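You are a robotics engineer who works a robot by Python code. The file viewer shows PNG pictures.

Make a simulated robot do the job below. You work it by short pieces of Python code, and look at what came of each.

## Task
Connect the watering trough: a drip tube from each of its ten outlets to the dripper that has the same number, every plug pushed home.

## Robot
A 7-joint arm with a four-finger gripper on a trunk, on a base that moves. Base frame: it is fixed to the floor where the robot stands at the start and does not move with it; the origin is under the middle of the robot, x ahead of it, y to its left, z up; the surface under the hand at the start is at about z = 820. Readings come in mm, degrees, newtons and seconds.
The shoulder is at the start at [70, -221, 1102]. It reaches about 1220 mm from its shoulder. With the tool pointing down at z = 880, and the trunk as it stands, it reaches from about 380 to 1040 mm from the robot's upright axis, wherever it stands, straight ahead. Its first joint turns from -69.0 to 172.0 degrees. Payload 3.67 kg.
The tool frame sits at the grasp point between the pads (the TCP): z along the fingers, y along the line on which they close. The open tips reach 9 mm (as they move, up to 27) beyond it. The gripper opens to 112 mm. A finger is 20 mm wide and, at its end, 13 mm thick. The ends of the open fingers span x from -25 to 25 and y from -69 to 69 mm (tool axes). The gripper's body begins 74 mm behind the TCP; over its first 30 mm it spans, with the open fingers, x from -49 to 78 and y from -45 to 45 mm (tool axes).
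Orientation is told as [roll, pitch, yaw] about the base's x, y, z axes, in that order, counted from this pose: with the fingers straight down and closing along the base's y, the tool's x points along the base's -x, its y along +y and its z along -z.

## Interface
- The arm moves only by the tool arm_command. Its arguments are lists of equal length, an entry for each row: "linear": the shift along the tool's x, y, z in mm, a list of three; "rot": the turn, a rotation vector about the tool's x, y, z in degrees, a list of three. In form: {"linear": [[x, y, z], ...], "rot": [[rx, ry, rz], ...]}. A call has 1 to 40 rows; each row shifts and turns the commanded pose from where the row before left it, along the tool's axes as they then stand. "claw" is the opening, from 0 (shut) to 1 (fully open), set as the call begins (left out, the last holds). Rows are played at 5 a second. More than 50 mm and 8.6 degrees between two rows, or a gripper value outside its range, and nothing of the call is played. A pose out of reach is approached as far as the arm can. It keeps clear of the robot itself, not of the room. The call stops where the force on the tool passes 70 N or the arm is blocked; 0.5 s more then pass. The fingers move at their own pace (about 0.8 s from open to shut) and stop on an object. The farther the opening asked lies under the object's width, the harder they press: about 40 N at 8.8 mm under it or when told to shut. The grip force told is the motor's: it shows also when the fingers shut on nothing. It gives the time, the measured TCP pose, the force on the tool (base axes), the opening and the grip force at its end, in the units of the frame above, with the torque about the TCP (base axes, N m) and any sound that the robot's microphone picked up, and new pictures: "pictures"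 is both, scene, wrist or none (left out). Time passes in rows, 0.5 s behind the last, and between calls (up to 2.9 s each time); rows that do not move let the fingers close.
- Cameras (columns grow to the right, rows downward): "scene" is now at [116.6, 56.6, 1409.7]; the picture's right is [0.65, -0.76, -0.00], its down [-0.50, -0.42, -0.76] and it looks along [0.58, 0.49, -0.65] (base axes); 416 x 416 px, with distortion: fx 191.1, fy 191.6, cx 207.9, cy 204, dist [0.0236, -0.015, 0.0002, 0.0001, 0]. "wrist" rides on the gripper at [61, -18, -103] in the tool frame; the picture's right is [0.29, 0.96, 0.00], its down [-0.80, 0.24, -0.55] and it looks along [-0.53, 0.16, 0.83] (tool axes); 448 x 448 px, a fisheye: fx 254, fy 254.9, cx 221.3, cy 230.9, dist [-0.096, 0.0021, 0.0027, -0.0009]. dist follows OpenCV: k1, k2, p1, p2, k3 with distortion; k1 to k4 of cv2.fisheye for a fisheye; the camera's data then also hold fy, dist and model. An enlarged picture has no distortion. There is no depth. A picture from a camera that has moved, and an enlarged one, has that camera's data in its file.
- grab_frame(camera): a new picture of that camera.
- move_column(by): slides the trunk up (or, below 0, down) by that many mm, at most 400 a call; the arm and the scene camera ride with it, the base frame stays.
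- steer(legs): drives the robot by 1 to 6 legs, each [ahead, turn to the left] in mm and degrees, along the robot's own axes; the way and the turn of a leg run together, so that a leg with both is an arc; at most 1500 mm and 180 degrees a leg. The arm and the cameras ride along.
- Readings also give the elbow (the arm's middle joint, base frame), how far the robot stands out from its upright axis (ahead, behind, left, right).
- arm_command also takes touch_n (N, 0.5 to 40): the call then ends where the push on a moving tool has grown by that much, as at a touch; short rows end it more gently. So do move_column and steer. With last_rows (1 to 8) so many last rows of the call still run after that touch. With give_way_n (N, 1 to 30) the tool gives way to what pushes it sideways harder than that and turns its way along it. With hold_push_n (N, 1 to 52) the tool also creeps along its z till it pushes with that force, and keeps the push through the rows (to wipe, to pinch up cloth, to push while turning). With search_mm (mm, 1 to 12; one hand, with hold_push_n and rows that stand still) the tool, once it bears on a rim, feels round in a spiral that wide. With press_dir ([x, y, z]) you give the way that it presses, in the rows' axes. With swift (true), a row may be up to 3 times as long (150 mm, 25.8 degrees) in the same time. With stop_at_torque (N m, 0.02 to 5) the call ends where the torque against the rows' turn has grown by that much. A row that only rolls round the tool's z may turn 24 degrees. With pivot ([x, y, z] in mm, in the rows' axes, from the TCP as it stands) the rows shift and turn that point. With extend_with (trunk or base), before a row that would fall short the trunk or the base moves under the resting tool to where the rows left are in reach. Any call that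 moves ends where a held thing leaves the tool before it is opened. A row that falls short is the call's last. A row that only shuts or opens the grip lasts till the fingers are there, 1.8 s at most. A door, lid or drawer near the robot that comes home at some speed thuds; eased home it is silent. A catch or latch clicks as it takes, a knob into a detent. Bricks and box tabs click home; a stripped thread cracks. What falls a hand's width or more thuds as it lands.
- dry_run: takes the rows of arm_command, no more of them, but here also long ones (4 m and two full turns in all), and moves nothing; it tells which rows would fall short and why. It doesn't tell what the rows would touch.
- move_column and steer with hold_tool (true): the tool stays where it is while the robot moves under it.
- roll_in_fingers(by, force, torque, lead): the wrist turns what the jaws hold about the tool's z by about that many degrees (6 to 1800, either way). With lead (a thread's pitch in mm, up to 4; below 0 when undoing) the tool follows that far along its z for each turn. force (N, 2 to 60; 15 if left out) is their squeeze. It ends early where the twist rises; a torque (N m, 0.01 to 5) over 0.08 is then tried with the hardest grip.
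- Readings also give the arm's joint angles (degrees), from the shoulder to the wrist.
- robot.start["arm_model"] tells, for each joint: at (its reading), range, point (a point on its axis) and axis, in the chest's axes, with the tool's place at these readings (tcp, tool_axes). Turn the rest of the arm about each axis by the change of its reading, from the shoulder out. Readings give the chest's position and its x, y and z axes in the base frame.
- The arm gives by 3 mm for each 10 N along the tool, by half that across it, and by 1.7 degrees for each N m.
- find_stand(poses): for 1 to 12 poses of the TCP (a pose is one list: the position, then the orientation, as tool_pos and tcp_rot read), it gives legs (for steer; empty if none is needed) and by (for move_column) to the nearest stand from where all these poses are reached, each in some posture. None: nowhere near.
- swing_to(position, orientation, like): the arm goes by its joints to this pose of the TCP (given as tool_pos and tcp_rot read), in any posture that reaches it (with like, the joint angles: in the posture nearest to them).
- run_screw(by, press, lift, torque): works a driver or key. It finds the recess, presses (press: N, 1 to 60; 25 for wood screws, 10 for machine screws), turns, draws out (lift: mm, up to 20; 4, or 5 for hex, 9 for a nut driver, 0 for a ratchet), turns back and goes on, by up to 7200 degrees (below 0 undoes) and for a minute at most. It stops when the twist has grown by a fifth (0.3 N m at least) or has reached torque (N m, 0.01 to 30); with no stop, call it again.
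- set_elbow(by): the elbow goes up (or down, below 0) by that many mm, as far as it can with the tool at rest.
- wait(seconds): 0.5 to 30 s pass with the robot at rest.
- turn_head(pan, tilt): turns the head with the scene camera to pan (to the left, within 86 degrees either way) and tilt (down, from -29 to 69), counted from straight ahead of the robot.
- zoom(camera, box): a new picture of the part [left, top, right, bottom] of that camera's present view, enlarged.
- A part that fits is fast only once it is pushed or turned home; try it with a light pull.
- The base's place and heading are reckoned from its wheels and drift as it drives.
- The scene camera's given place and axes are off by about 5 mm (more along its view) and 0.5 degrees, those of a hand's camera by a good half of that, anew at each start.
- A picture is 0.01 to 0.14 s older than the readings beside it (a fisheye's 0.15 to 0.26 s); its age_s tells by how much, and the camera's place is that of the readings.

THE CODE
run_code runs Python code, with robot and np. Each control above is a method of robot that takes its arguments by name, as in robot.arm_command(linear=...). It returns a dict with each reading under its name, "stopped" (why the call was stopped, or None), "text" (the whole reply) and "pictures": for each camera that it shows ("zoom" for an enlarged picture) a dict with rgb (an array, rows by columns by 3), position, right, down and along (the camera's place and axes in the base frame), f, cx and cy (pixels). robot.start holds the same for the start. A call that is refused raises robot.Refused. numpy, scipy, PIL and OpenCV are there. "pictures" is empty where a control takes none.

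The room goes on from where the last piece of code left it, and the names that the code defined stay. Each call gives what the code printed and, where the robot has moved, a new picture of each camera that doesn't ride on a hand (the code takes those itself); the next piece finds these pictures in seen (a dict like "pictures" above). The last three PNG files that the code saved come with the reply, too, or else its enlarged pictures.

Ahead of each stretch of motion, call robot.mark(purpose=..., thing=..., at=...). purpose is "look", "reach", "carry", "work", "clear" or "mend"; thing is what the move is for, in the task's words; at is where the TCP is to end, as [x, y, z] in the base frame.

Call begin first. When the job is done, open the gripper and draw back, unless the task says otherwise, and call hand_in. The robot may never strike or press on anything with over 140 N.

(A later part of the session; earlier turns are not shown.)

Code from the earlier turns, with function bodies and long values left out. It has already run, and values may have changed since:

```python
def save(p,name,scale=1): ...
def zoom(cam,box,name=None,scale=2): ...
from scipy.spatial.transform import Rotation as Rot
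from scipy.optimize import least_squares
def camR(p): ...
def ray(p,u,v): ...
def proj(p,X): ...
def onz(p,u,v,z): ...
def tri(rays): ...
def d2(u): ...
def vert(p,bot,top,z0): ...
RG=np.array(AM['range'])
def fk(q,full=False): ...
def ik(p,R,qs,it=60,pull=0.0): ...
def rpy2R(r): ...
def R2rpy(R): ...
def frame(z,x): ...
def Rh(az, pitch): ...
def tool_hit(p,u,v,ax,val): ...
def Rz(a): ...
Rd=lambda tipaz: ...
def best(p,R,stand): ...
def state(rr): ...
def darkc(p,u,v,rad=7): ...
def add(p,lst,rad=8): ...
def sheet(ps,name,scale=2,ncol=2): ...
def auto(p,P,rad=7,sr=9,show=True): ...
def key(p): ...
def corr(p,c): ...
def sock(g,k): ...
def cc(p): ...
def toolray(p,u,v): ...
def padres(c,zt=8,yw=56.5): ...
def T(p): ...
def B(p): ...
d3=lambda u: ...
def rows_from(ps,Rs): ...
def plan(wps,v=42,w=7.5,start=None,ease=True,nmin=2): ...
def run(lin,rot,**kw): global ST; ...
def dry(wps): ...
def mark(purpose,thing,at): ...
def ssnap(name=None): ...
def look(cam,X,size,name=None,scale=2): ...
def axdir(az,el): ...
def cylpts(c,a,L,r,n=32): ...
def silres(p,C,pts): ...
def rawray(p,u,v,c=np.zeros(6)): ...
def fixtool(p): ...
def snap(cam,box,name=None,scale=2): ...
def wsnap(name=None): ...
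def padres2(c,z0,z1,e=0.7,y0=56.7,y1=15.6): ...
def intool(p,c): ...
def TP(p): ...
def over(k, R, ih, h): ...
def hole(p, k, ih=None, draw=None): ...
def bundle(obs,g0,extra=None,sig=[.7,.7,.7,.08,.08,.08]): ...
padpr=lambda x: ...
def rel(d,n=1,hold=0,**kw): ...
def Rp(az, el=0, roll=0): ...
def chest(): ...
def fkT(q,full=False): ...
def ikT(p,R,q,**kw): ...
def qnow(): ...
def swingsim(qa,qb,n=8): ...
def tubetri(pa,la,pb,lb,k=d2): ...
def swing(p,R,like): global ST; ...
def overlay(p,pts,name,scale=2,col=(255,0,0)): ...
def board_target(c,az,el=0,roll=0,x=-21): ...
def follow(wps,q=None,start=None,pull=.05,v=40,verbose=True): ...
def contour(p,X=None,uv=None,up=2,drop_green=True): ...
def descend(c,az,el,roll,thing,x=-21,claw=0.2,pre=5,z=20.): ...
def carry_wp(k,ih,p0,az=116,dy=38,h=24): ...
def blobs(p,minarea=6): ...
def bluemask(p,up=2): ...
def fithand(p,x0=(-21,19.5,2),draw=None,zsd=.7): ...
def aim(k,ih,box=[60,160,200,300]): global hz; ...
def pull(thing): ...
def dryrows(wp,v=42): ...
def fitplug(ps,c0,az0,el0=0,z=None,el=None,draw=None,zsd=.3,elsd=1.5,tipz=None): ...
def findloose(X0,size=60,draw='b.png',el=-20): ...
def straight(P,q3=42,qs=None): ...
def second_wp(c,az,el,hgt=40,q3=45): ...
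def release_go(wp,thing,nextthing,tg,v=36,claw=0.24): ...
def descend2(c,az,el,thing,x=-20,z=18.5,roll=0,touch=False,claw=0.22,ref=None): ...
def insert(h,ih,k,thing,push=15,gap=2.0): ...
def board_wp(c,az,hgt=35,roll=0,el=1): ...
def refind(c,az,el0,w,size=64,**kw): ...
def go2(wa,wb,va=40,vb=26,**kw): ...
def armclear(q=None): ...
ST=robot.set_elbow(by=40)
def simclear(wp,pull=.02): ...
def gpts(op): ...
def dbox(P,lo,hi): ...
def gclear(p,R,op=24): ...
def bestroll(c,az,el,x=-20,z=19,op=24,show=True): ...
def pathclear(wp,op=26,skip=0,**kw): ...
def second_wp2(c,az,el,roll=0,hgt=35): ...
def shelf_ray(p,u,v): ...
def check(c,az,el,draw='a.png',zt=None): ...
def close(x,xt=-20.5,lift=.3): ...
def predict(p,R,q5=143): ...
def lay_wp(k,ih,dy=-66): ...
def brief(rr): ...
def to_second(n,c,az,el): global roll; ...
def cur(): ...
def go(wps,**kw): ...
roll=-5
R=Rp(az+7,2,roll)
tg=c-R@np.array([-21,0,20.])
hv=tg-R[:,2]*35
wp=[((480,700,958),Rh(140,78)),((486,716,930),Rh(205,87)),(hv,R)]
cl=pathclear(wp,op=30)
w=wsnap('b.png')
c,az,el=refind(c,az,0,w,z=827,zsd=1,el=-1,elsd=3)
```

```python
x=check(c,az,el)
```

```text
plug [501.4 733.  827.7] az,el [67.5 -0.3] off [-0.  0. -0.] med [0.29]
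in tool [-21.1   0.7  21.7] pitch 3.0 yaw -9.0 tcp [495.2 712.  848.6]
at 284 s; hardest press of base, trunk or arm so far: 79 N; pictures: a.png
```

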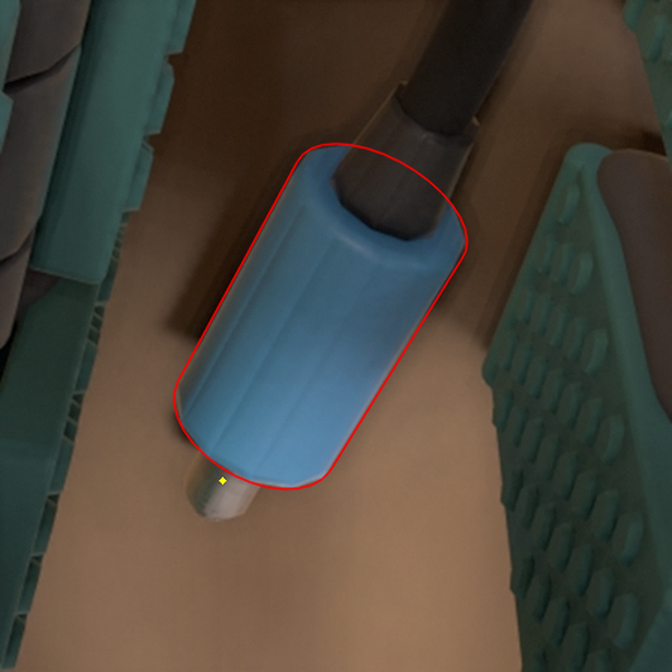

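```python
close(x,lift=-.4)
def armclear(q=None):
    pts=fkT(qnow() if q is None else q,True)[2];e,wc=pts[3],pts[5];t=np.linspace(0,1,60)[:,None];L=e+(wc-e)*t;U=np.vstack([L,pts[1]+(e-pts[1])*t])
    def dbox(P,lo,hi): return np.linalg.norm(np.maximum(np.maximum(np.array(lo)-P,P-np.array(hi)),0),axis=1).min()
    print('elbow',e.round(),'wrist',wc.round(),'axis to manifold',dbox(L,(678,610,800),(730,1082,946)).round(),'drippers',dbox(L,(586,620,800),(616,1068,926)).round(),'bench',(L[:,2].min()-830).round(),'shelf',dbox(U,(644,-900,1480),(1000,2000,2500)).round())
ih=np.array([-20.8,21,2.])
p0,Rr=cur();Ro=Rh(116,ih[2]);hvo=over('o4',Ro,ih,24)-Ro[:,1]*2.0
wp=[(p0+[-4,2,50],None),((480,790,1010),Rh(225,82)),((510,890,1110),Rh(180,68)),((590,930,1145),Rh(145,45)),((670,910,1090),Rh(122,16)),(hvo+[-6,0,22],Ro),(hvo,Ro)]
dryrows(wp);pathclear(wp,op=13,skip=3);simclear(wp,pull=0)
```

```text
t=284.9 pos=[493.3 713.1 849.4] F=[-0.6 -0.3 -0.1] w=12.9 q=[113, -1, 18, 122, -129, -22, 72] stop=
    ['mean force: [-0.01, -0.18, 0.48]']
28 every row is in reach
path clearance bench,trough,drippers [31.1 20.7 54.1] [0 0 0] 66
[ 115.   -2.   17.  124. -127.  -20.   72.] 0 elbow [ 540.  602. 1555.] wrist [ 472.  710. 1090.] axis to manifold 252.0 drippers 200.0 bench 260.0 shelf 104.0
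[ 133.  -23.    8.  125. -114.   11.   92.] 50 elbow [ 393.  757. 1664.] wrist [ 500.  736. 1195.] axis to manifold 306.0 drippers 282.0 bench 365.0 shelf 204.0
[ 140.  -23.   13.  119. -150.   27.  151.] 58 elbow [ 354.  752. 1706.] wrist [ 531.  799. 1260.] axis to manifold 347.0 drippers 339.0 bench 430.0 shelf 186.0
[ 142.  -23.   14.  112. -152.   43.  172.] 50 elbow [ 340.  750. 1718.] wrist [ 569.  846. 1306.] axis to manifold 376.0 drippers 381.0 bench 476.0 shelf 150.0
[ 143.  -23.    7.  106. -137.   58.  172.] 144 elbow [ 336.  744. 1725.] wrist [ 638.  821. 1357.] axis to manifold 413.0 drippers 431.0 bench 527.0 shelf 83.0
[ 138.  -23.   -3.   99. -123.   74.  172.] 197 elbow [ 372.  746. 1694.] wrist [ 708.  779. 1352.] axis to manifold 406.0 drippers 436.0 bench 522.0 shelf 44.0
[ 130.  -23.  -11.   94. -111.   85.  172.] 237 elbow [ 412.  750. 1649.] wrist [ 759.  739. 1315.] axis to manifold 370.0 drippers 414.0 bench 485.0 shelf 40.0
[119. -23. -15.  88. -98.  95. 172.] 201 elbow [ 460.  758. 1570.] wrist [ 781.  728. 1213.] axis to manifold 272.0 drippers 331.0 bench 383.0 shelf 77.0
[106. -16. -13.  79. -89. 101. 172.] 176 elbow [ 525.  713. 1465.] wrist [ 798.  703. 1069.] axis to manifold 140.0 drippers 231.0 bench 239.0 shelf 106.0
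[100. -12. -10.  73. -89. 101. 172.] 178 elbow [ 547.  685. 1415.] wrist [ 807.  697. 1010.] axis to manifold 100.0 drippers 206.0 bench 180.0 shelf 117.0
at 285 s; hardest press of base, trunk or arm so far: 79 N; pictures: scene
```

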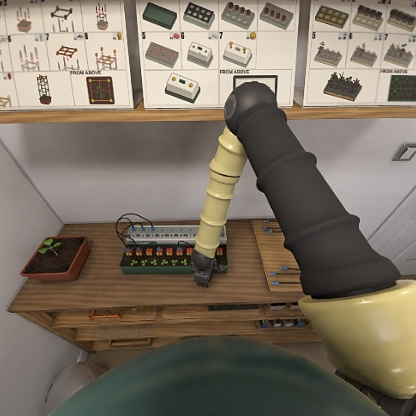

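```python
def simclear(wp,pull=0,every=12,q=None,start=None):
    ps,Rs=plan(wp,v=10,w=1.8,start=start);q=qnow() if q is None else q
    for i,(p,R) in enumerate(zip(ps[1:],Rs[1:])):
        q,e=ikT(p,R,q,it=4,pull=pull)
        if i%every==0 or i==len(ps)-2: print(q.round().astype(int).tolist(),round(e),end=' ');armclear(q)
    return q
simclear(wp,every=8)
ps,Rs=plan(wp);lin,rot=rows_from(ps,Rs);print(robot.dry_run(linear=lin,rot=rot))
```

```text
[113, -1, 17, 122, -128, -21, 72] 0 elbow [ 547.  600. 1538.] wrist [ 473.  710. 1075.] axis to manifold 242.0 drippers 187.0 bench 245.0 shelf 97.0
[124, -9, 15, 126, -114, -11, 72] 0 elbow [ 487.  657. 1623.] wrist [ 474.  725. 1146.] axis to manifold 286.0 drippers 247.0 bench 316.0 shelf 157.0
[135, -23, 9, 124, -126, 14, 109] 58 elbow [ 384.  756. 1675.] wrist [ 506.  747. 1210.] axis to manifold 315.0 drippers 295.0 bench 380.0 shelf 202.0
[139, -23, 14, 120, -155, 23, 152] 36 elbow [ 361.  754. 1697.] wrist [ 517.  801. 1244.] axis to manifold 339.0 drippers 325.0 bench 414.0 shelf 197.0
[140, -23, 17, 116, -162, 33, 172] 9 elbow [ 351.  753. 1706.] wrist [ 532.  843. 1269.] axis to manifold 355.0 drippers 348.0 bench 439.0 shelf 184.0
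[143, -23, 13, 111, -149, 45, 172] 63 elbow [ 337.  749. 1721.] wrist [ 580.  845. 1316.] axis to manifold 383.0 drippers 390.0 bench 486.0 shelf 139.0
[144, -23, 8, 107, -139, 55, 172] 128 elbow [ 334.  745. 1726.] wrist [ 625.  828. 1352.] axis to manifold 409.0 drippers 426.0 bench 522.0 shelf 94.0
[141, -23, 3, 103, -131, 65, 172] 165 elbow [ 351.  745. 1713.] wrist [ 669.  804. 1357.] axis to manifold 411.0 drippers 435.0 bench 527.0 shelf 63.0
[137, -23, -4, 98, -122, 75, 172] 203 elbow [ 376.  747. 1690.] wrist [ 715.  774. 1350.] axis to manifold 404.0 drippers 435.0 bench 520.0 shelf 42.0
[132, -23, -10, 95, -114, 82, 172] 240 elbow [ 402.  748. 1663.] wrist [ 750.  743. 1330.] axis to manifold 385.0 drippers 426.0 bench 500.0 shelf 35.0
[126, -23, -14, 92, -105, 90, 172] 228 elbow [ 433.  753. 1619.] wrist [ 772.  727. 1279.] axis to manifold 335.0 drippers 386.0 bench 449.0 shelf 52.0
[119, -23, -16, 88, -97, 96, 172] 202 elbow [ 463.  758. 1564.] wrist [ 783.  723. 1206.] axis to manifold 266.0 drippers 326.0 bench 376.0 shelf 79.0
[110, -20, -15, 83, -89, 101, 172] 178 elbow [ 498.  743. 1501.] wrist [ 790.  718. 1120.] axis to manifold 184.0 drippers 260.0 bench 290.0 shelf 103.0
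[100, -12, -10, 74, -89, 100, 172] 178 elbow [ 547.  683. 1418.] wrist [ 806.  697. 1013.] axis to manifold 101.0 drippers 207.0 bench 183.0 shelf 115.0
[100, -12, -10, 73, -89, 100, 172] 178 elbow [ 548.  681. 1415.] wrist [ 807.  697. 1010.] axis to manifold 100.0 drippers 206.0 bench 180.0 shelf 116.0
{'stopped': None, 'text': 'every row is in reach', 'every row is in reach': '', 'pictures': {}}
at 285 s; hardest press of base, trunk or arm so far: 79 N; pictures: scene
```

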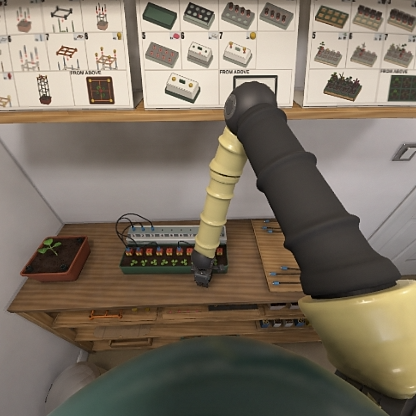

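```python
def ikb(p,R,q,wl=.0):
    cp,cR=chest();q0=np.clip(q,RG[:,0]+.01,RG[:,1]-.01)
    def f(y):
        pp,RR=fkT(y);m=np.minimum(y-RG[:,0],RG[:,1]-y);return np.r_[pp-p,300*Rot.from_matrix(RR@R.T).as_rotvec(),.15*(y-q0),.06*np.maximum(22-m,0)]
    s=least_squares(f,q0,bounds=(RG[:,0],RG[:,1]),max_nfev=12);return s.x,np.linalg.norm(s.fun[:6])
def simclear(wp,pull=0,every=4,q=None,start=None):
    ps,Rs=plan(wp,v=24,w=4,start=start);q=qnow() if q is None else q
    for i,(p,R) in enumerate(zip(ps[1:],Rs[1:])):
        q,e=ikb(p,R,q)
        if i%every==0 or i==len(ps)-2: print(q.round().astype(int).tolist(),round(e),end=' ');armclear(q)
    return q
wa=[(p0+[-4,2,50],None),((478,780,1000),Rh(215,72)),((495,870,1095),Rh(160,45)),((575,935,1140),Rh(130,20))]
wb=[((665,912,1090),Rh(119,8)),(hvo+[-6,0,22],Ro),(hvo,Ro)]
dryrows(wa+wb);simclear(wa+wb)
```

```text
28 every row is in reach
[114, -1, 18, 123, -128, -21, 72] 0 elbow [ 544.  601. 1545.] wrist [ 473.  710. 1082.] axis to manifold 246.0 drippers 193.0 bench 252.0 shelf 100.0
[127, -18, 11, 125, -110, -2, 74] 0 elbow [ 446.  724. 1631.] wrist [ 479.  732. 1150.] axis to manifold 285.0 drippers 249.0 bench 320.0 shelf 188.0
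[132, -23, 11, 122, -164, 14, 146] 3 elbow [ 399.  760. 1654.] wrist [ 500.  770. 1183.] axis to manifold 297.0 drippers 271.0 bench 353.0 shelf 203.0
[133, -23, 12, 118, -164, 28, 162] 11 elbow [ 390.  759. 1665.] wrist [ 528.  800. 1206.] axis to manifold 300.0 drippers 286.0 bench 376.0 shelf 190.0
[134, -23, 12, 113, -160, 41, 172] 3 elbow [ 387.  758. 1669.] wrist [ 559.  823. 1224.] axis to manifold 302.0 drippers 299.0 bench 394.0 shelf 171.0
[134, -23, 8, 110, -148, 52, 172] 19 elbow [ 388.  757. 1669.] wrist [ 593.  811. 1237.] axis to manifold 303.0 drippers 311.0 bench 407.0 shelf 150.0
[133, -23, 5, 110, -135, 61, 172] 44 elbow [ 392.  755. 1667.] wrist [ 614.  786. 1241.] axis to manifold 301.0 drippers 315.0 bench 411.0 shelf 137.0
[133, -23, 1, 111, -123, 68, 172] 76 elbow [ 397.  754. 1663.] wrist [ 619.  757. 1236.] axis to manifold 295.0 drippers 310.0 bench 406.0 shelf 135.0
[131, -23, -1, 110, -111, 77, 172] 92 elbow [ 408.  755. 1649.] wrist [ 627.  741. 1221.] axis to manifold 279.0 drippers 295.0 bench 391.0 shelf 133.0
[127, -23, -3, 109, -99, 86, 172] 116 elbow [ 424.  757. 1627.] wrist [ 636.  728. 1196.] axis to manifold 254.0 drippers 271.0 bench 366.0 shelf 132.0
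[121, -20, -6, 105, -90, 93, 172] 133 elbow [ 462.  742. 1586.] wrist [ 658.  702. 1148.] axis to manifold 203.0 drippers 226.0 bench 318.0 shelf 123.0
[112, -6, 2, 98, -90, 86, 172] 139 elbow [ 542.  632. 1525.] wrist [ 685.  674. 1067.] axis to manifold 121.0 drippers 157.0 bench 237.0 shelf 84.0
[104, -4, 2, 91, -90, 87, 172] 141 elbow [ 565.  617. 1456.] wrist [703. 664. 998.] axis to manifold 52.0 drippers 113.0 bench 168.0 shelf 83.0
at 285 s; hardest press of base, trunk or arm so far: 79 N; pictures: scene
```

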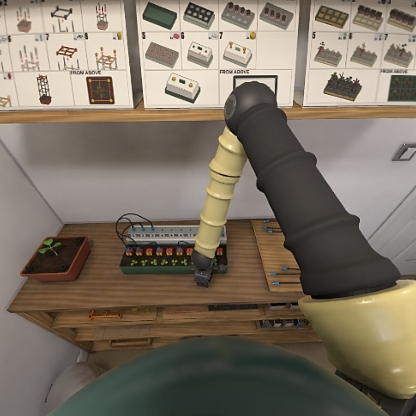

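```python
wa=[(p0+[-5,2,35],None),((478,730,935),Rh(250,72)),((475,780,1015),Rh(212,52)),((495,870,1100),Rh(160,36)),((575,935,1140),Rh(130,18))]
dryrows(wa+wb);pathclear(wa+wb,op=13,skip=3);simclear(wa+wb)
```

```text
29 every row is in reach
path clearance bench,trough,drippers [31.2 22.4 55.9] [0 0 0] 71
[114, -1, 18, 123, -128, -21, 72] 0 elbow [ 544.  601. 1545.] wrist [ 472.  710. 1082.] axis to manifold 247.0 drippers 193.0 bench 252.0 shelf 100.0
[126, -23, 8, 123, -164, 6, 126] 14 elbow [ 427.  765. 1614.] wrist [ 489.  744. 1137.] axis to manifold 269.0 drippers 232.0 bench 307.0 shelf 198.0
[128, -23, 8, 119, -164, 23, 135] 48 elbow [ 416.  762. 1632.] wrist [ 527.  761. 1163.] axis to manifold 264.0 drippers 244.0 bench 333.0 shelf 187.0
[129, -23, 8, 114, -164, 39, 150] 48 elbow [ 411.  761. 1639.] wrist [ 560.  787. 1182.] axis to manifold 264.0 drippers 257.0 bench 352.0 shelf 172.0
[129, -23, 9, 109, -164, 53, 165] 36 elbow [ 413.  762. 1636.] wrist [ 590.  818. 1192.] axis to manifold 261.0 drippers 266.0 bench 362.0 shelf 157.0
[129, -23, 7, 105, -159, 63, 172] 21 elbow [ 415.  762. 1634.] wrist [ 618.  827. 1202.] axis to manifold 263.0 drippers 276.0 bench 372.0 shelf 142.0
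[129, -23, 4, 104, -145, 71, 172] 38 elbow [ 415.  759. 1636.] wrist [ 640.  801. 1213.] axis to manifold 269.0 drippers 288.0 bench 383.0 shelf 129.0
[129, -23, 0, 106, -132, 76, 172] 63 elbow [ 415.  757. 1638.] wrist [ 647.  769. 1216.] axis to manifold 272.0 drippers 291.0 bench 386.0 shelf 125.0
[129, -23, -2, 108, -118, 81, 172] 86 elbow [ 418.  756. 1636.] wrist [ 641.  742. 1209.] axis to manifold 266.0 drippers 285.0 bench 379.0 shelf 128.0
[127, -23, -4, 108, -104, 87, 172] 108 elbow [ 427.  757. 1623.] wrist [ 642.  731. 1193.] axis to manifold 250.0 drippers 268.0 bench 363.0 shelf 130.0
[123, -23, -7, 107, -91, 95, 172] 131 elbow [ 444.  759. 1594.] wrist [ 650.  711. 1161.] axis to manifold 217.0 drippers 238.0 bench 331.0 shelf 131.0
[115, -7, 2, 101, -90, 85, 172] 139 elbow [ 531.  643. 1546.] wrist [ 675.  681. 1089.] axis to manifold 143.0 drippers 173.0 bench 259.0 shelf 88.0
[105, -4, 2, 92, -90, 87, 172] 141 elbow [ 564.  616. 1462.] wrist [ 702.  664. 1003.] axis to manifold 57.0 drippers 116.0 bench 173.0 shelf 82.0
[104, -4, 2, 91, -90, 87, 172] 141 elbow [ 565.  617. 1456.] wrist [703. 664. 998.] axis to manifold 52.0 drippers 113.0 bench 168.0 shelf 83.0
at 285 s; hardest press of base, trunk or arm so far: 79 N; pictures: scene
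```

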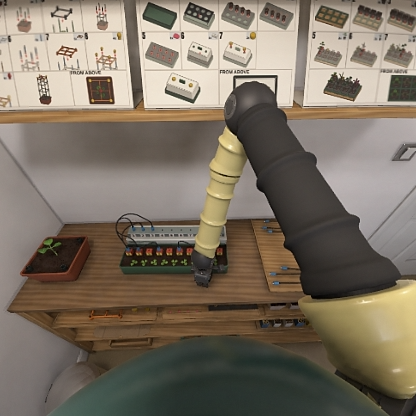

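```python
mark('carry','drip tube 4 to outlet 4',hvo);go(wa,v=32,w=7);armclear()
```

```text
t=290.6 pos=[ 472.1  845.9 1073.9] F=[ 0.2 -0.4 -0.1] w=12.9 q=[115, 13, 39, 103, -9, -63, 50] stop=stopped in row 19: the arm was blocked (forearm on something o
    ['the forearm leant on something, up to 75 N', 'stops so far: 2']
elbow [ 556.  488. 1552.] wrist [ 638.  822. 1216.] axis to manifold 273.0 drippers 291.0 bench 386.0 shelf 68.0
at 291 s; hardest press of base, trunk or arm so far: 79 N; pictures: scene
```

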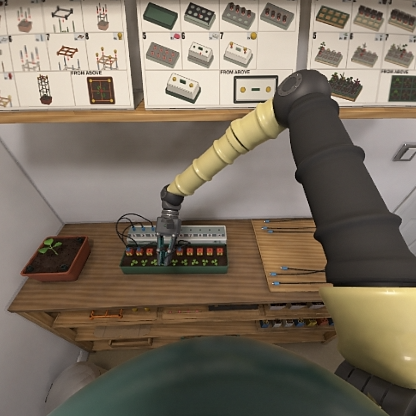

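```python
g=snap('scene',[105,170,235,300]);w=wsnap();sheet([g,w],'a.png');dryrows(wb);simclear(wb)
```

```text
13 every row is in reach
[114, 13, 40, 102, -8, -63, 50] 0 elbow [ 559.  485. 1546.] wrist [ 648.  822. 1214.] axis to manifold 270.0 drippers 290.0 bench 384.0 shelf 65.0
[109, 17, 43, 95, 0, -64, 51] 0 elbow [ 572.  457. 1503.] wrist [ 700.  807. 1198.] axis to manifold 252.0 drippers 285.0 bench 368.0 shelf 57.0
[104, 20, 46, 91, 8, -62, 53] 0 elbow [ 580.  427. 1462.] wrist [ 737.  779. 1174.] axis to manifold 228.0 drippers 276.0 bench 344.0 shelf 65.0
[99, 24, 49, 88, 16, -59, 54] 0 elbow [ 582.  395. 1421.] wrist [ 761.  747. 1146.] axis to manifold 203.0 drippers 264.0 bench 316.0 shelf 86.0
[94, 28, 54, 85, 24, -55, 53] 0 elbow [ 579.  367. 1377.] wrist [ 777.  718. 1114.] axis to manifold 174.0 drippers 247.0 bench 284.0 shelf 121.0
[85, 26, 55, 74, 26, -62, 49] 0 elbow [ 578.  382. 1300.] wrist [ 806.  697. 1016.] axis to manifold 103.0 drippers 204.0 bench 186.0 shelf 192.0
[84, 26, 55, 73, 26, -63, 49] 0 elbow [ 578.  384. 1295.] wrist [ 807.  697. 1009.] axis to manifold 100.0 drippers 201.0 bench 179.0 shelf 196.0
at 291 s; hardest press of base, trunk or arm so far: 79 N; pictures: scene, a.png
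```

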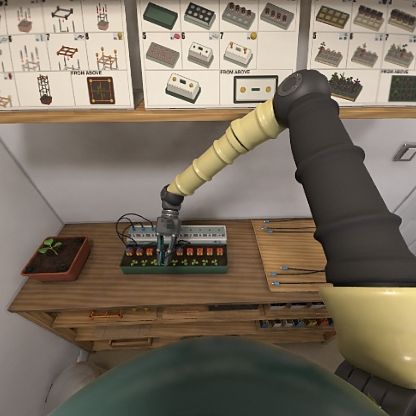

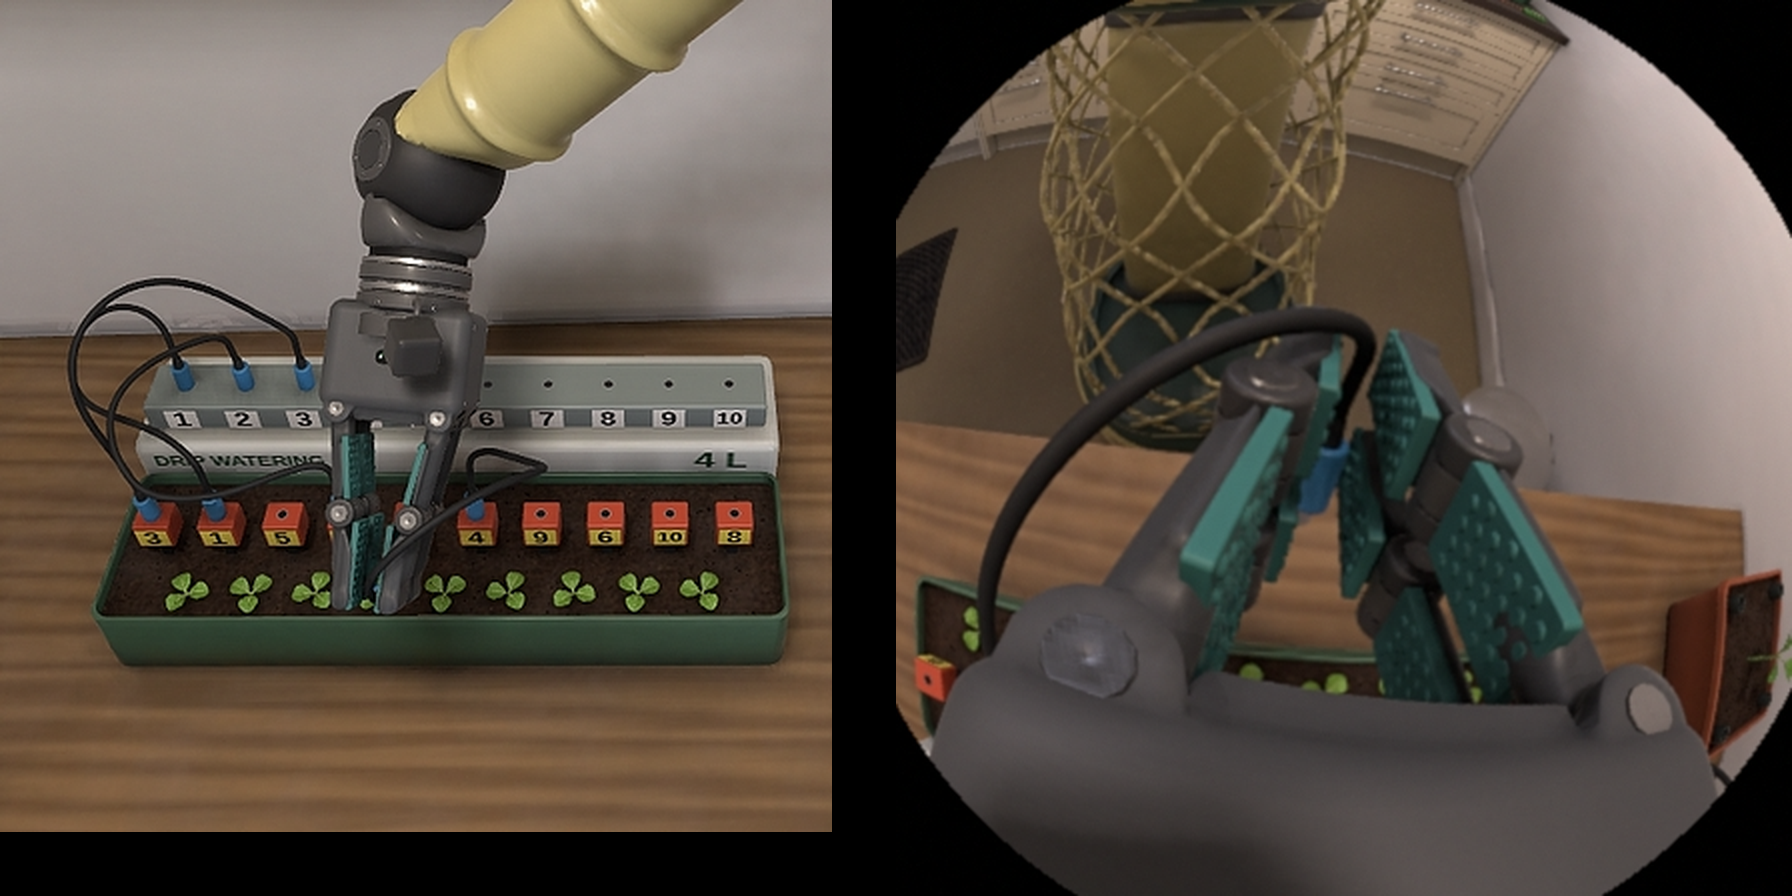

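```python
print(ST['text'])
def armpts(q):
    pts=fkT(q,True)[2];t=np.linspace(0,1,40)[:,None];e,wc=pts[3],pts[5];ax_=(wc-pts[4])/np.linalg.norm(wc-pts[4]);e2=pts[4]+ax_*((e-pts[4])@ax_)
    return pts,np.vstack([e+(wc-e)*t,e2+(wc-e2)*t]),pts[1]+(e-pts[1])*t
def dboxm(P,lo,hi): return np.linalg.norm(np.maximum(np.maximum(np.array(lo)-P,P-np.array(hi)),0),axis=1).min()
def armnum(q):
    pts,L,U=armpts(q);return np.array([dboxm(L,(678,610,800),(730,1082,946)),dboxm(L,(586,620,800),(616,1068,926)),L[:,2].min()-830,dboxm(np.vstack([L,U]),(644,-900,1480),(1000,2000,2500))]).round()
def armclear(q=None):
    q=qnow() if q is None else q;pts=fkT(q,True)[2];print('elbow',pts[3].round(),'wrist',pts[5].round(),'axis to manifold,drippers,bench,shelf',armnum(q))
armclear();print(fkT(qnow(),True)[2])
p0,Rr=cur();q=qnow()
for q3 in range(20,90,8):
    def f(y):
        qq=np.r_[y[:2],q3,y[2:]];pp,RR=fkT(qq);return np.r_[pp-p0,300*Rot.from_matrix(RR@Rr.T).as_rotvec()]
    y=least_squares(f,np.r_[q[:2],q[3:]]).x;qq=np.r_[y[:2],q3,y[2:]];print(qq.round(),end=' ');armclear(qq)
g=snap('scene',[100,0,330,230],'a.png')
```

```text
t: 290.6
tool_pos: [276.9, 928.3, 1073.9]
tcp_rot: [2.2, 50.1, 7.5]
ft_force: [0.3, -0.3, -0.1]
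ft_torque: [0.02, -0.01, 0.01]
grip_width: 12.9
gripper_force: 39.9
joint angles: [114.6, 12.7, 39.3, 103.0, -9.0, -62.7, 49.6]
elbow: [439.1, 598.1, 1554.2]
joints allow a turn about the tool's z of: [140.0, -270.0]
the forearm leant on something, up to 75 N
trunk travel left (down, up): [-812.0, 28.0]
robot x, y, heading: [-188.4, 654.4, 24.7]
stands out: [760.0, 280.0, 300.0, 397.0]
chest position: [-190.9, 654.5, 1364.6]
chest axes: [[0.9097, 0.4152, 0.0001], [-0.4152, 0.9097, -0.0002], [-0.0002, 0.0002, 1.0]]
head pan, tilt: [-12.1, 42.0]
hardest press of base, trunk or arm so far: 79 N
stops so far: 2
stopped in row 19: the arm was blocked (forearm on something outside); the commanded pose is now the measured one
elbow [ 556.  488. 1552.] wrist [ 638.  822. 1216.] axis to manifold,drippers,bench,shelf [273. 291. 386.  41.]
[[  52.6  561.6 1364.7]
 [  70.3  478.2 1364.8]
 [ 212.7  473.4 1428.1]
 [ 556.4  487.7 1552.5]
 [ 606.5  597.7 1450.9]
 [ 638.3  821.8 1215.7]
 [ 596.4  827.5 1180.5]]
[125.  -6.  20. 103.  19. -65.  24.] elbow [ 491.  632. 1632.] wrist [ 640.  823. 1216.] axis to manifold,drippers,bench,shelf [272. 291. 386.  74.]
[121.   3.  28. 103.   7. -63.  35.] elbow [ 524.  566. 1606.] wrist [ 640.  823. 1216.] axis to manifold,drippers,bench,shelf [272. 291. 386.  57.]
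[117.  10.  36. 103.  -5. -62.  45.] elbow [ 549.  509. 1569.] wrist [ 640.  823. 1216.] axis to manifold,drippers,bench,shelf [272. 291. 386.  45.]
[111.  16.  44. 103. -15. -64.  55.] elbow [ 566.  462. 1526.] wrist [ 640.  823. 1216.] axis to manifold,drippers,bench,shelf [272. 291. 386.  36.]
[106.  21.  52. 103. -24. -66.  63.] elbow [ 576.  425. 1479.] wrist [ 640.  823. 1216.] axis to manifold,drippers,bench,shelf [272. 291. 386.  31.]
[100.  24.  60. 103. -31. -70.  69.] elbow [ 581.  396. 1432.] wrist [ 640.  823. 1216.] axis to manifold,drippers,bench,shelf [272. 291. 386.  53.]
[ 94.  27.  68. 103. -38. -73.  75.] elbow [ 581.  376. 1384.] wrist [ 640.  823. 1216.] axis to manifold,drippers,bench,shelf [272. 291. 386. 100.]
[ 88.  29.  76. 103. -44. -77.  80.] elbow [ 577.  361. 1337.] wrist [ 640.  823. 1216.] axis to manifold,drippers,bench,shelf [272. 291. 386. 149.]
[ 81.  30.  84. 103. -49. -82.  84.] elbow [ 571.  352. 1291.] wrist [ 640.  823. 1216.] axis to manifold,drippers,bench,shelf [272. 291. 386. 198.]
at 291 s; hardest press of base, trunk or arm so far: 79 N; pictures: a.png
```

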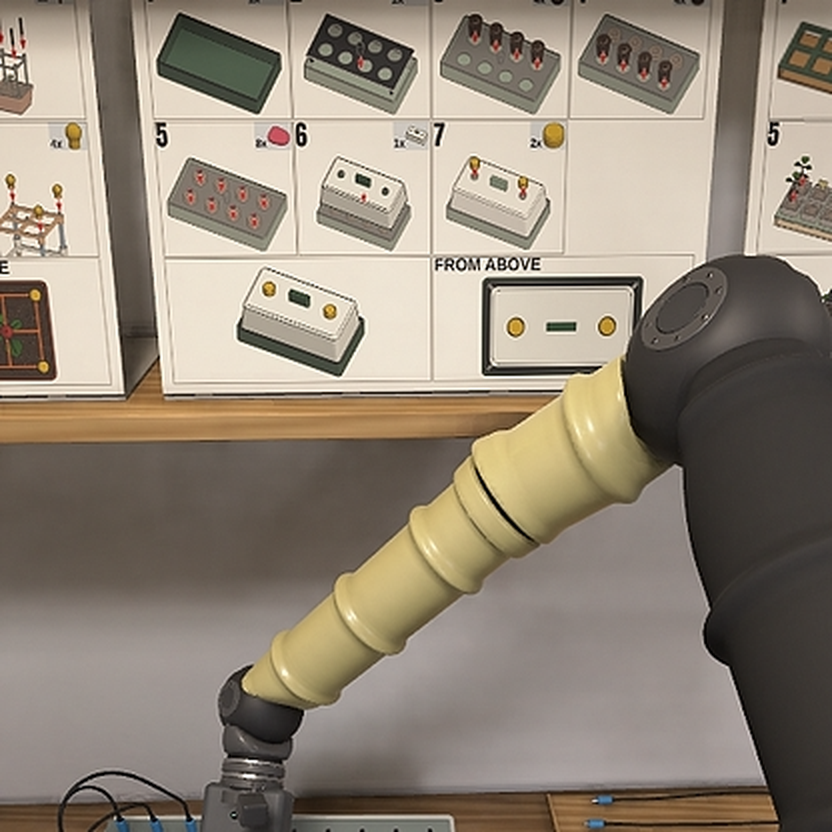

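```python
def swivel(p,R,q,q3s,show=True):
    out=[]
    for q3 in q3s:
        def f(y):
            qq=np.r_[y[:2],q3,y[2:]];pp,RR=fkT(qq);return np.r_[pp-p,300*Rot.from_matrix(RR@R.T).as_rotvec()]
        y=least_squares(f,np.r_[q[:2],q[3:]]).x;q=np.r_[y[:2],q3,y[2:]];out.append(q)
        if show: print(q.round(),end=' ');armclear(q)
    return out
for wp in ([(p0+[-25,0,-5],Rh(160,36)),((440,880,1085),Rh(112,15))],[(p0+[-30,0,-5],Rh(165,36)),((420,910,1085),Rh(112,10))]):
    q=simclear(wp,every=3);swivel(np.array(wp[-1][0],float),wp[-1][1],q,range(40,100,10));print()
```

```text
[114, 13, 39, 103, -8, -62, 50] 0 elbow [ 557.  483. 1550.] wrist [ 637.  817. 1213.] axis to manifold,drippers,bench,shelf [270. 288. 383.  41.]
[114, 17, 39, 108, -3, -54, 54] 0 elbow [ 560.  451. 1542.] wrist [ 615.  785. 1199.] axis to manifold,drippers,bench,shelf [261. 273. 369.  44.]
[111, 22, 40, 111, 2, -47, 55] 0 elbow [ 563.  403. 1517.] wrist [ 605.  748. 1184.] axis to manifold,drippers,bench,shelf [249. 258. 354.  44.]
[108, 28, 43, 115, 7, -40, 54] 0 elbow [ 562.  356. 1485.] wrist [ 587.  719. 1169.] axis to manifold,drippers,bench,shelf [241. 243. 339.  45.]
[103, 33, 47, 118, 13, -31, 53] 0 elbow [ 558.  311. 1444.] wrist [ 563.  697. 1156.] axis to manifold,drippers,bench,shelf [239. 231. 326.  64.]
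[96, 39, 54, 122, 18, -22, 50] 0 elbow [ 547.  269. 1389.] wrist [ 533.  684. 1145.] axis to manifold,drippers,bench,shelf [246. 226. 315. 116.]
[92, 41, 58, 123, 20, -18, 48] 0 elbow [ 541.  254. 1363.] wrist [ 520.  682. 1142.] axis to manifold,drippers,bench,shelf [252. 226. 312. 144.]
[107.  31.  40. 123.  58. -28.  15.] elbow [ 559.  331. 1469.] wrist [ 520.  682. 1142.] axis to manifold,drippers,bench,shelf [252. 226. 312.  51.]
[ 99.  37.  50. 123.  40. -21.  31.] elbow [ 551.  282. 1409.] wrist [ 520.  682. 1142.] axis to manifold,drippers,bench,shelf [252. 226. 312.  97.]
[ 91.  42.  60. 123.  15. -17.  53.] elbow [ 538.  249. 1352.] wrist [ 520.  682. 1142.] axis to manifold,drippers,bench,shelf [252. 226. 312. 154.]
[ 82.  44.  70. 123. -12. -17.  78.] elbow [ 522.  227. 1300.] wrist [ 520.  682. 1142.] axis to manifold,drippers,bench,shelf [252. 226. 312. 210.]
[ 74.  46.  80. 123. -34. -20.  98.] elbow [ 504.  213. 1251.] wrist [ 520.  682. 1142.] axis to manifold,drippers,bench,shelf [252. 226. 312. 264.]
[ 65.  47.  90. 123. -49. -24. 111.] elbow [ 484.  206. 1204.] wrist [ 520.  682. 1142.] axis to manifold,drippers,bench,shelf [252. 226. 312. 317.]

[114, 13, 39, 104, -8, -62, 50] 0 elbow [ 557.  484. 1550.] wrist [ 634.  818. 1212.] axis to manifold,drippers,bench,shelf [270. 287. 382.  42.]
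[113, 17, 40, 108, -3, -55, 53] 0 elbow [ 563.  449. 1534.] wrist [ 612.  786. 1193.] axis to manifold,drippers,bench,shelf [256. 267. 363.  43.]
[110, 23, 41, 112, 2, -48, 53] 0 elbow [ 566.  403. 1506.] wrist [ 598.  753. 1177.] axis to manifold,drippers,bench,shelf [245. 251. 347.  41.]
[106, 28, 44, 115, 7, -41, 52] 0 elbow [ 567.  360. 1471.] wrist [ 578.  728. 1160.] axis to manifold,drippers,bench,shelf [236. 234. 330.  42.]
[101, 32, 49, 118, 13, -33, 50] 0 elbow [ 564.  322. 1426.] wrist [ 554.  712. 1144.] axis to manifold,drippers,bench,shelf [234. 221. 314.  73.]
[93, 37, 56, 121, 19, -24, 47] 0 elbow [ 555.  287. 1367.] wrist [ 525.  706. 1131.] axis to manifold,drippers,bench,shelf [240. 214. 301. 133.]
[85, 39, 64, 123, 23, -16, 44] 0 elbow [ 544.  267. 1311.] wrist [ 502.  708. 1123.] axis to manifold,drippers,bench,shelf [250. 215. 293. 192.]
[105.  26.  40. 123.  69. -33.   6.] elbow [ 571.  369. 1459.] wrist [ 502.  708. 1123.] axis to manifold,drippers,bench,shelf [250. 215. 293.  46.]
[ 97.  33.  50. 123.  55. -24.  16.] elbow [ 565.  316. 1396.] wrist [ 502.  708. 1123.] axis to manifold,drippers,bench,shelf [250. 215. 293. 103.]
[ 89.  38.  60. 123.  35. -18.  33.] elbow [ 551.  279. 1337.] wrist [ 502.  708. 1123.] axis to manifold,drippers,bench,shelf [250. 215. 293. 165.]
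[ 80.  41.  70. 123.   7. -15.  59.] elbow [ 534.  254. 1282.] wrist [ 502.  708. 1123.] axis to manifold,drippers,bench,shelf [250. 215. 293. 224.]
[ 72.  43.  80. 123. -22. -16.  85.] elbow [ 513.  238. 1230.] wrist [ 502.  708. 1123.] axis to manifold,drippers,bench,shelf [250. 215. 293. 282.]
[ 63.  43.  90. 123. -43. -20. 103.] elbow [ 490.  230. 1180.] wrist [ 502.  708. 1123.] axis to manifold,drippers,bench,shelf [250. 215. 293. 337.]
at 291 s; hardest press of base, trunk or arm so far: 79 N; pictures: none, as the robot has not moved
```

```python
for q in ([113,26,58,127,4,-13,84],[108,19,28,143,-4,76,134],[107,0,27,134,5,102,155],[118,-3,17,125,-127,-19,71],[113,-1,18,122,-129,-22,72]): print(q,armnum(np.array(q,float)))
def armnum(q,dz=0):
    pts,L,U=armpts(q);L=L+[0,0,dz];U=U+[0,0,dz];return np.array([dboxm(L,(678,610,800),(730,1082,946)),dboxm(L,(586,620,800),(616,1068,926)),L[:,2].min()-830,dboxm(np.vstack([L,U]),(644,-900,1480),(1000,2000,2500))]).round()
def lowpost(p,R,dz,q5=143):
    def f(x):
        q=np.r_[x[:4],q5,x[4:]];pp,RR=fkT(q);return np.r_[pp+[0,0,dz]-p,300*Rot.from_matrix(RR@R.T).as_rotvec()]
    x=least_squares(f,np.array([50,30,100,75,65,-100.])).x;return np.r_[x[:4],q5,x[4:]]
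Ro=Rh(116,3)
for dz in (0,-60,-100,-160):
    for k in ('o3','o4','o5','o7','o10'):
        q=lowpost(over(k,Ro,ih,0),Ro,dz);print(dz,k,q.round(),armnum(q,dz))
```

```text
[113, 26, 58, 127, 4, -13, 84] [414. 396. 475.  57.]
[108, 19, 28, 143, -4, 76, 134] [385. 325. 300.  41.]
[107, 0, 27, 134, 5, 102, 155] [361. 295. 250.  53.]
[118, -3, 17, 125, -127, -19, 71] [266. 218. 280.  84.]
[113, -1, 18, 122, -129, -22, 72] [242. 187. 244.  63.]
0 o3 [ 50.  22. 116.  68. 143.  65. -95.] [ 56. 112. 160. 430.]
0 o4 [ 49.  26. 118.  71. 143.  67. -95.] [ 56. 124. 160. 436.]
0 o5 [ 47.  30. 120.  73. 143.  69. -95.] [ 60. 140. 160. 442.]
0 o7 [ 43.  36. 125.  76. 143.  74. -95.] [100. 185. 160. 451.]
0 o10 [ 37.  44. 134.  77. 143.  84. -96.] [208. 276. 160. 453.]
-60 o3 [ 53.  25. 117.  73. 143.  63. -90.] [ 47. 103. 160. 462.]
-60 o4 [ 51.  28. 119.  76. 143.  65. -90.] [ 47. 118. 160. 468.]
-60 o5 [ 49.  32. 121.  78. 143.  67. -90.] [ 55. 136. 160. 474.]
-60 o7 [ 45.  38. 127.  81. 143.  72. -90.] [100. 184. 160. 476.]
-60 o10 [ 37.  46. 138.  82. 143.  83. -91.] [208. 276. 160. 478.]
-100 o3 [ 55.  26. 117.  76. 143.  61. -87.] [ 40.  98. 149. 483.]
-100 o4 [ 53.  29. 119.  79. 143.  63. -87.] [ 41. 115. 146. 487.]
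-100 o5 [ 51.  33. 122.  81. 143.  66. -87.] [ 52. 135. 143. 489.]
-100 o7 [ 46.  39. 128.  84. 143.  71. -86.] [ 99. 183. 139. 490.]
-100 o10 [ 38.  46. 140.  84. 143.  82. -87.] [208. 276. 135. 490.]
-160 o3 [ 58.  27. 118.  80. 143.  60. -82.] [ 28.  93. 114. 490.]
-160 o4 [ 56.  31. 120.  83. 143.  62. -82.] [ 34. 112. 110. 490.]
-160 o5 [ 53.  34. 123.  85. 143.  65. -81.] [ 48. 133. 106. 490.]
-160 o7 [ 48.  40. 130.  87. 143.  71. -81.] [ 99. 182.  98. 490.]
-160 o10 [ 40.  47. 143.  88. 143.  82. -81.] [208. 275.  87. 490.]
at 291 s; hardest press of base, trunk or arm so far: 79 N; pictures: none, as the robot has not moved
```

```python
p0,Rr=cur()
q=swivel(p0,Rr,qnow(),[39,33,27,24],show=True)[-1]
for dz in range(-20,-121,-20):
    q,e=ikb(p0-[0,0,dz],Rr,q);pts=fkT(q,True)[2];print(dz,q.round(),pts[3]+[0,0,dz],armnum(q,dz))
    if dz==-100: q100=q
def simdz(wp,q,dz,start,every=3):
    ps,Rs=plan(wp,v=24,w=4,start=start)
    for i,(p,R) in enumerate(zip(ps[1:],Rs[1:])):
        q,e=ikb(p-[0,0,dz],R,q)
        if i%every==0 or i==len(ps)-2: pts=fkT(q,True)[2];print(q.round(),round(e),(pts[3]+[0,0,dz]).round(),armnum(q,dz))
Ro=Rh(116,ih[2])
wp=[((500,900,1110),Rh(150,28)),((575,945,1135),Rh(126,14)),((665,912,1090),Rh(118,6)),(hvo+[-6,0,22],Ro),(hvo,Ro)]
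simdz(wp,q100,-100,(p0,Rr))
```

```text
[115.  12.  39. 103.  -9. -63.  49.] elbow [ 556.  490. 1554.] wrist [ 640.  823. 1216.] axis to manifold,drippers,bench,shelf [272. 291. 386.  41.]
[118.   7.  33. 103.  -0. -62.  42.] elbow [ 540.  529. 1584.] wrist [ 640.  823. 1216.] axis to manifold,drippers,bench,shelf [272. 291. 386.  49.]
[122.   2.  27. 103.   8. -63.  34.] elbow [ 520.  574. 1610.] wrist [ 640.  823. 1216.] axis to manifold,drippers,bench,shelf [272. 291. 386.  59.]
[123.  -1.  24. 103.  13. -63.  30.] elbow [ 508.  598. 1621.] wrist [ 640.  823. 1216.] axis to manifold,drippers,bench,shelf [272. 291. 386.  65.]
-20 [125.  -1.  24. 103.  13. -65.  30.] [ 500.5  593.4 1615.4] [272. 291. 386.  70.]
-40 [127.  -1.  25. 104.  13. -66.  31.] [ 492.6  588.5 1609.7] [272. 291. 386.  76.]
-60 [129.  -0.  25. 104.  14. -67.  32.] [ 484.3  583.5 1603.4] [272. 291. 386.  82.]
-80 [130.   0.  26. 105.  14. -68.  32.] [ 475.7  578.4 1596.6] [272. 291. 386.  88.]
-100 [132.   1.  26. 105.  14. -70.  33.] [ 466.9  573.2 1589.3] [272. 291. 386.  94.]
-120 [134.   1.  26. 105.  14. -71.  34.] [ 457.9  568.  1581.4] [272. 291. 386. 101.]
[132.   1.  26. 105.  15. -70.  34.] 0 [ 469.  570. 1588.] [273. 291. 386.  93.]
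[131.   3.  27. 104.  23. -70.  38.] 0 [ 479.  551. 1580.] [272. 294. 387.  83.]
[129.   6.  28. 103.  30. -68.  43.] 0 [ 490.  532. 1570.] [268. 293. 384.  75.]
[127.   9.  30. 102.  38. -65.  44.] 0 [ 504.  507. 1553.] [261. 289. 377.  67.]
[125.  12.  31. 100.  45. -62.  45.] 0 [ 519.  482. 1531.] [250. 282. 366.  60.]
[120.  16.  32.  96.  49. -62.  44.] 0 [ 539.  454. 1491.] [218. 264. 334.  54.]
[114.  18.  32.  90.  51. -65.  42.] 0 [ 560.  434. 1437.] [168. 240. 279.  58.]
[106.  19.  32.  83.  51. -69.  40.] 0 [ 578.  435. 1374.] [114. 214. 206.  99.]
[103.  18.  32.  81.  51. -70.  39.] 0 [ 583.  442. 1351.] [100. 206. 179. 120.]
at 291 s; hardest press of base, trunk or arm so far: 79 N; pictures: none, as the robot has not moved
```

```python
for dz in (-100,-130,-160):
    print(dz)
    for q in swivel(p0-[0,0,dz],Rr,q100,range(26,95,8),show=False): print(q.round(),(fkT(q,True)[2][3]+[0,0,dz]).round(),armnum(q,dz))
q=swivel(p0-[0,0,-130],Rr,q100,range(26,83,8),show=False)[-1];simdz(wp,q,-130,(p0,Rr))
```

```text
-100
[132.   1.  26. 105.  14. -70.  33.] [ 467.  573. 1589.] [272. 291. 386.  94.]
[128.   8.  34. 105.   4. -68.  43.] [ 501.  512. 1556.] [272. 291. 386.  80.]
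[122.  15.  42. 105.  -6. -68.  53.] [ 527.  463. 1515.] [272. 291. 386.  68.]
[117.  20.  50. 105. -15. -70.  61.] [ 547.  424. 1469.] [272. 291. 386.  61.]
[111.  24.  58. 105. -22. -72.  69.] [ 561.  394. 1421.] [272. 291. 386.  70.]
[105.  27.  66. 105. -29. -75.  75.] [ 569.  373. 1372.] [272. 291. 386. 110.]
[ 98.  29.  74. 105. -34. -78.  80.] [ 574.  358. 1324.] [272. 291. 386. 157.]
[ 92.  30.  82. 105. -40. -82.  85.] [ 575.  349. 1276.] [272. 291. 386. 206.]
[ 86.  31.  90. 105. -44. -86.  90.] [ 573.  346. 1229.] [272. 291. 386. 256.]
-130
[135.   1.  26. 105.  15. -72.  33.] [ 451.  570. 1579.] [272. 291. 386. 105.]
[130.   8.  34. 105.   5. -70.  43.] [ 486.  509. 1547.] [272. 291. 386.  91.]
[125.  15.  42. 105.  -4. -70.  53.] [ 515.  460. 1506.] [272. 291. 386.  80.]
[120.  20.  50. 105. -12. -71.  61.] [ 537.  421. 1460.] [272. 291. 386.  72.]
[114.  24.  58. 105. -20. -73.  69.] [ 553.  392. 1413.] [272. 291. 386.  81.]
[107.  27.  66. 105. -26. -76.  75.] [ 564.  371. 1364.] [272. 291. 386. 117.]
[101.  29.  74. 105. -32. -79.  81.] [ 571.  357. 1316.] [272. 291. 386. 164.]
[ 95.  30.  82. 105. -37. -83.  86.] [ 574.  349. 1268.] [272. 291. 386. 213.]
[ 88.  31.  90. 105. -42. -86.  91.] [ 574.  346. 1221.] [272. 291. 386. 262.]
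-160
[138.   1.  26. 105.  16. -74.  34.] [ 434.  566. 1567.] [272. 291. 386. 117.]
[133.   8.  34. 105.   7. -72.  44.] [ 471.  506. 1537.] [272. 291. 386. 103.]
[128.  15.  42. 105.  -2. -72.  53.] [ 502.  457. 1496.] [272. 291. 386.  92.]
[122.  20.  50. 105. -10. -73.  61.] [ 526.  419. 1451.] [272. 291. 386.  85.]
[116.  24.  58. 105. -18. -75.  69.] [ 544.  390. 1404.] [272. 291. 386.  92.]
[110.  27.  66. 105. -24. -77.  75.] [ 557.  370. 1356.] [272. 291. 386. 126.]
[104.  29.  74. 105. -29. -80.  81.] [ 566.  356. 1308.] [272. 291. 386. 171.]
[ 97.  30.  82. 105. -34. -83.  86.] [ 572.  348. 1261.] [272. 291. 386. 219.]
[ 91.  31.  90. 105. -39. -87.  91.] [ 574.  346. 1213.] [272. 289. 383. 264.]
[ 95.  30.  82. 105. -36. -82.  87.] 0 [ 574.  348. 1267.] [273. 291. 386. 214.]
[ 93.  31.  84. 104. -32. -75.  92.] 0 [ 573.  341. 1259.] [272. 294. 387. 222.]
[ 92.  32.  85. 103. -28. -68.  97.] 0 [ 571.  333. 1250.] [268. 293. 384. 232.]
[ 90.  33.  87. 102. -24. -60.  99.] 0 [ 568.  324. 1234.] [261. 289. 377. 249.]
[ 88.  34.  89. 101. -22. -52. 100.] 0 [ 565.  317. 1216.] [250. 279. 366. 269.]
[ 83.  36.  92.  97. -18. -50.  97.] 0 [ 558.  302. 1181.] [218. 251. 334. 306.]
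[ 77.  37.  95.  91. -15. -51.  91.] 0 [ 547.  291. 1140.] [167. 214. 279. 350.]
[ 71.  36.  97.  85. -13. -55.  84.] 0 [ 539.  297. 1095.] [103. 171. 206. 399.]
[ 69.  35.  97.  82. -14. -56.  82.] 0 [ 537.  305. 1081.] [ 81. 157. 179. 412.]
at 291 s; hardest press of base, trunk or arm so far: 79 N; pictures: none, as the robot has not moved
```

```python
mark('mend','take the forearm away from the shelf',cur()[0])
ST=robot.set_elbow(by=55);brief(ST);armclear()
assert not ST['stopped'] and armnum(qnow())[3]>52
ST=robot.move_column(by=-130,hold_tool=True);brief(ST);armclear()
assert not ST['stopped'];print(ST['chest position'])
qs=swivel(*cur(),qnow(),range(int(qnow()[2]),80,6))
```

```text
t=291.6 pos=[ 471.6  846.3 1074.3] F=[-1.  -0.6  0.2] w=12.9 q=[121, 3, 29, 103, 6, -62, 36] stop=
    ['stops so far: 2']
elbow [ 525.  562. 1605.] wrist [ 638.  823. 1217.] axis to manifold,drippers,bench,shelf [274. 292. 387.  58.]
t=294.1 pos=[ 472.4  846.  1074.4] F=[-0.1 -0.2 -1. ] w=12.9 q=[132, 6, 31, 105, 9, -70, 40] stop=
    ['stops so far: 2']
elbow [ 478.  529. 1560.] wrist [ 641.  823. 1216.] axis to manifold,drippers,bench,shelf [272. 291. 386.  93.]
[-188.4, 655.6, 1236.1]
[132.   6.  31. 105.   9. -71.  40.] elbow [ 477.  531. 1562.] wrist [ 641.  823. 1216.] axis to manifold,drippers,bench,shelf [273. 291. 386.  94.]
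[129.  11.  37. 105.   2. -70.  47.] elbow [ 501.  490. 1534.] wrist [ 641.  823. 1216.] axis to manifold,drippers,bench,shelf [273. 291. 386.  84.]
[125.  16.  43. 105.  -5. -70.  54.] elbow [ 521.  455. 1502.] wrist [ 641.  823. 1216.] axis to manifold,drippers,bench,shelf [273. 291. 386.  76.]
[120.  20.  49. 105. -12. -71.  60.] elbow [ 537.  426. 1467.] wrist [ 641.  823. 1216.] axis to manifold,drippers,bench,shelf [273. 291. 386.  70.]
[116.  23.  55. 105. -17. -72.  66.] elbow [ 550.  403. 1432.] wrist [ 641.  823. 1216.] axis to manifold,drippers,bench,shelf [273. 291. 386.  70.]
[111.  25.  61. 105. -22. -74.  71.] elbow [ 560.  384. 1395.] wrist [ 641.  823. 1216.] axis to manifold,drippers,bench,shelf [273. 291. 386.  90.]
[107.  27.  67. 105. -27. -76.  76.] elbow [ 568.  370. 1359.] wrist [ 641.  823. 1216.] axis to manifold,drippers,bench,shelf [273. 291. 386. 121.]
[102.  29.  73. 105. -31. -79.  80.] elbow [ 573.  359. 1323.] wrist [ 641.  823. 1216.] axis to manifold,drippers,bench,shelf [273. 291. 386. 157.]
[ 97.  30.  79. 105. -35. -81.  84.] elbow [ 576.  352. 1287.] wrist [ 641.  823. 1216.] axis to manifold,drippers,bench,shelf [273. 291. 386. 193.]
at 294 s; hardest press of base, trunk or arm so far: 79 N; pictures: scene
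```

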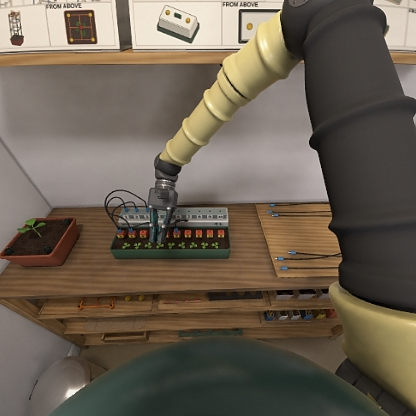

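```python
ST=robot.set_elbow(by=-215);brief(ST);armclear();assert not ST['stopped']
hvo=over('o4',Ro,ih,24)-Ro[:,1]*2.0
wp=[((500,900,1110),Rh(150,28)),((575,945,1135),Rh(126,14)),((665,912,1090),Rh(118,6)),(hvo+[-6,0,22],Ro),(hvo,Ro)]
dryrows(wp);q=simclear(wp,every=4)
mark('carry','drip tube 4 to outlet 4',hvo);go(wp,v=28,w=6);armclear()
```

```text
t=296.2 pos=[ 472.1  845.9 1073.7] F=[-0.6  0.3 -0.8] w=12.9 q=[106, 28, 67, 106, -27, -76, 76] stop=
    ['stops so far: 2']
elbow [ 567.  368. 1356.] wrist [ 640.  823. 1216.] axis to manifold,drippers,bench,shelf [272. 291. 386. 125.]
15 every row is in reach
[106, 28, 68, 105, -26, -75, 77] 0 elbow [ 567.  366. 1355.] wrist [ 642.  821. 1216.] axis to manifold,drippers,bench,shelf [273. 292. 386. 126.]
[105, 29, 69, 104, -19, -68, 83] 0 elbow [ 567.  354. 1341.] wrist [ 661.  810. 1216.] axis to manifold,drippers,bench,shelf [271. 294. 386. 139.]
[102, 31, 71, 103, -12, -59, 87] 0 elbow [ 567.  339. 1321.] wrist [ 676.  795. 1210.] axis to manifold,drippers,bench,shelf [264. 290. 380. 159.]
[98, 33, 75, 101, -7, -50, 88] 0 elbow [ 567.  326. 1291.] wrist [ 695.  780. 1196.] axis to manifold,drippers,bench,shelf [250. 282. 366. 190.]
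[91, 36, 78, 96, -2, -49, 83] 0 elbow [ 563.  302. 1238.] wrist [ 745.  739. 1148.] axis to manifold,drippers,bench,shelf [202. 256. 318. 246.]
[83, 36, 81, 87, 1, -53, 76] 0 elbow [ 557.  297. 1175.] wrist [ 793.  701. 1062.] axis to manifold,drippers,bench,shelf [132. 203. 232. 313.]
[79, 35, 82, 83, 1, -55, 72] 0 elbow [ 556.  309. 1143.] wrist [ 807.  697. 1009.] axis to manifold,drippers,bench,shelf [ 92. 174. 179. 346.]
t=300.3 pos=[ 710.5  897.2 1000.5] F=[-0.4 -0.4 -0.5] w=12.9 q=[79, 34, 81, 82, 2, -55, 72] stop=
    ['stops so far: 2']
elbow [ 558.  310. 1145.] wrist [ 808.  698. 1009.] axis to manifold,drippers,bench,shelf [ 93. 175. 179. 343.]
at 300 s; hardest press of base, trunk or arm so far: 79 N; pictures: scene
```

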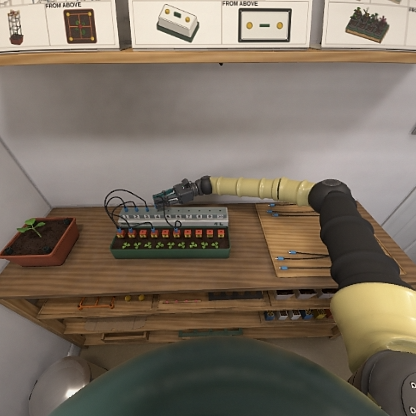

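```python
ih,hl,w,g=aim('o4',ih,[90,150,230,290])
```

```text
in hand x,z,pitch,y [-19.3  21.    2.1  -0.7] med 0.65 56
hole o4 off [-0.53, -0.14] r 3.56 n 41 score 1562 in tool [-53.9  -0.1  21.9]
at 300 s; hardest press of base, trunk or arm so far: 79 N; pictures: a.png, c.png
```

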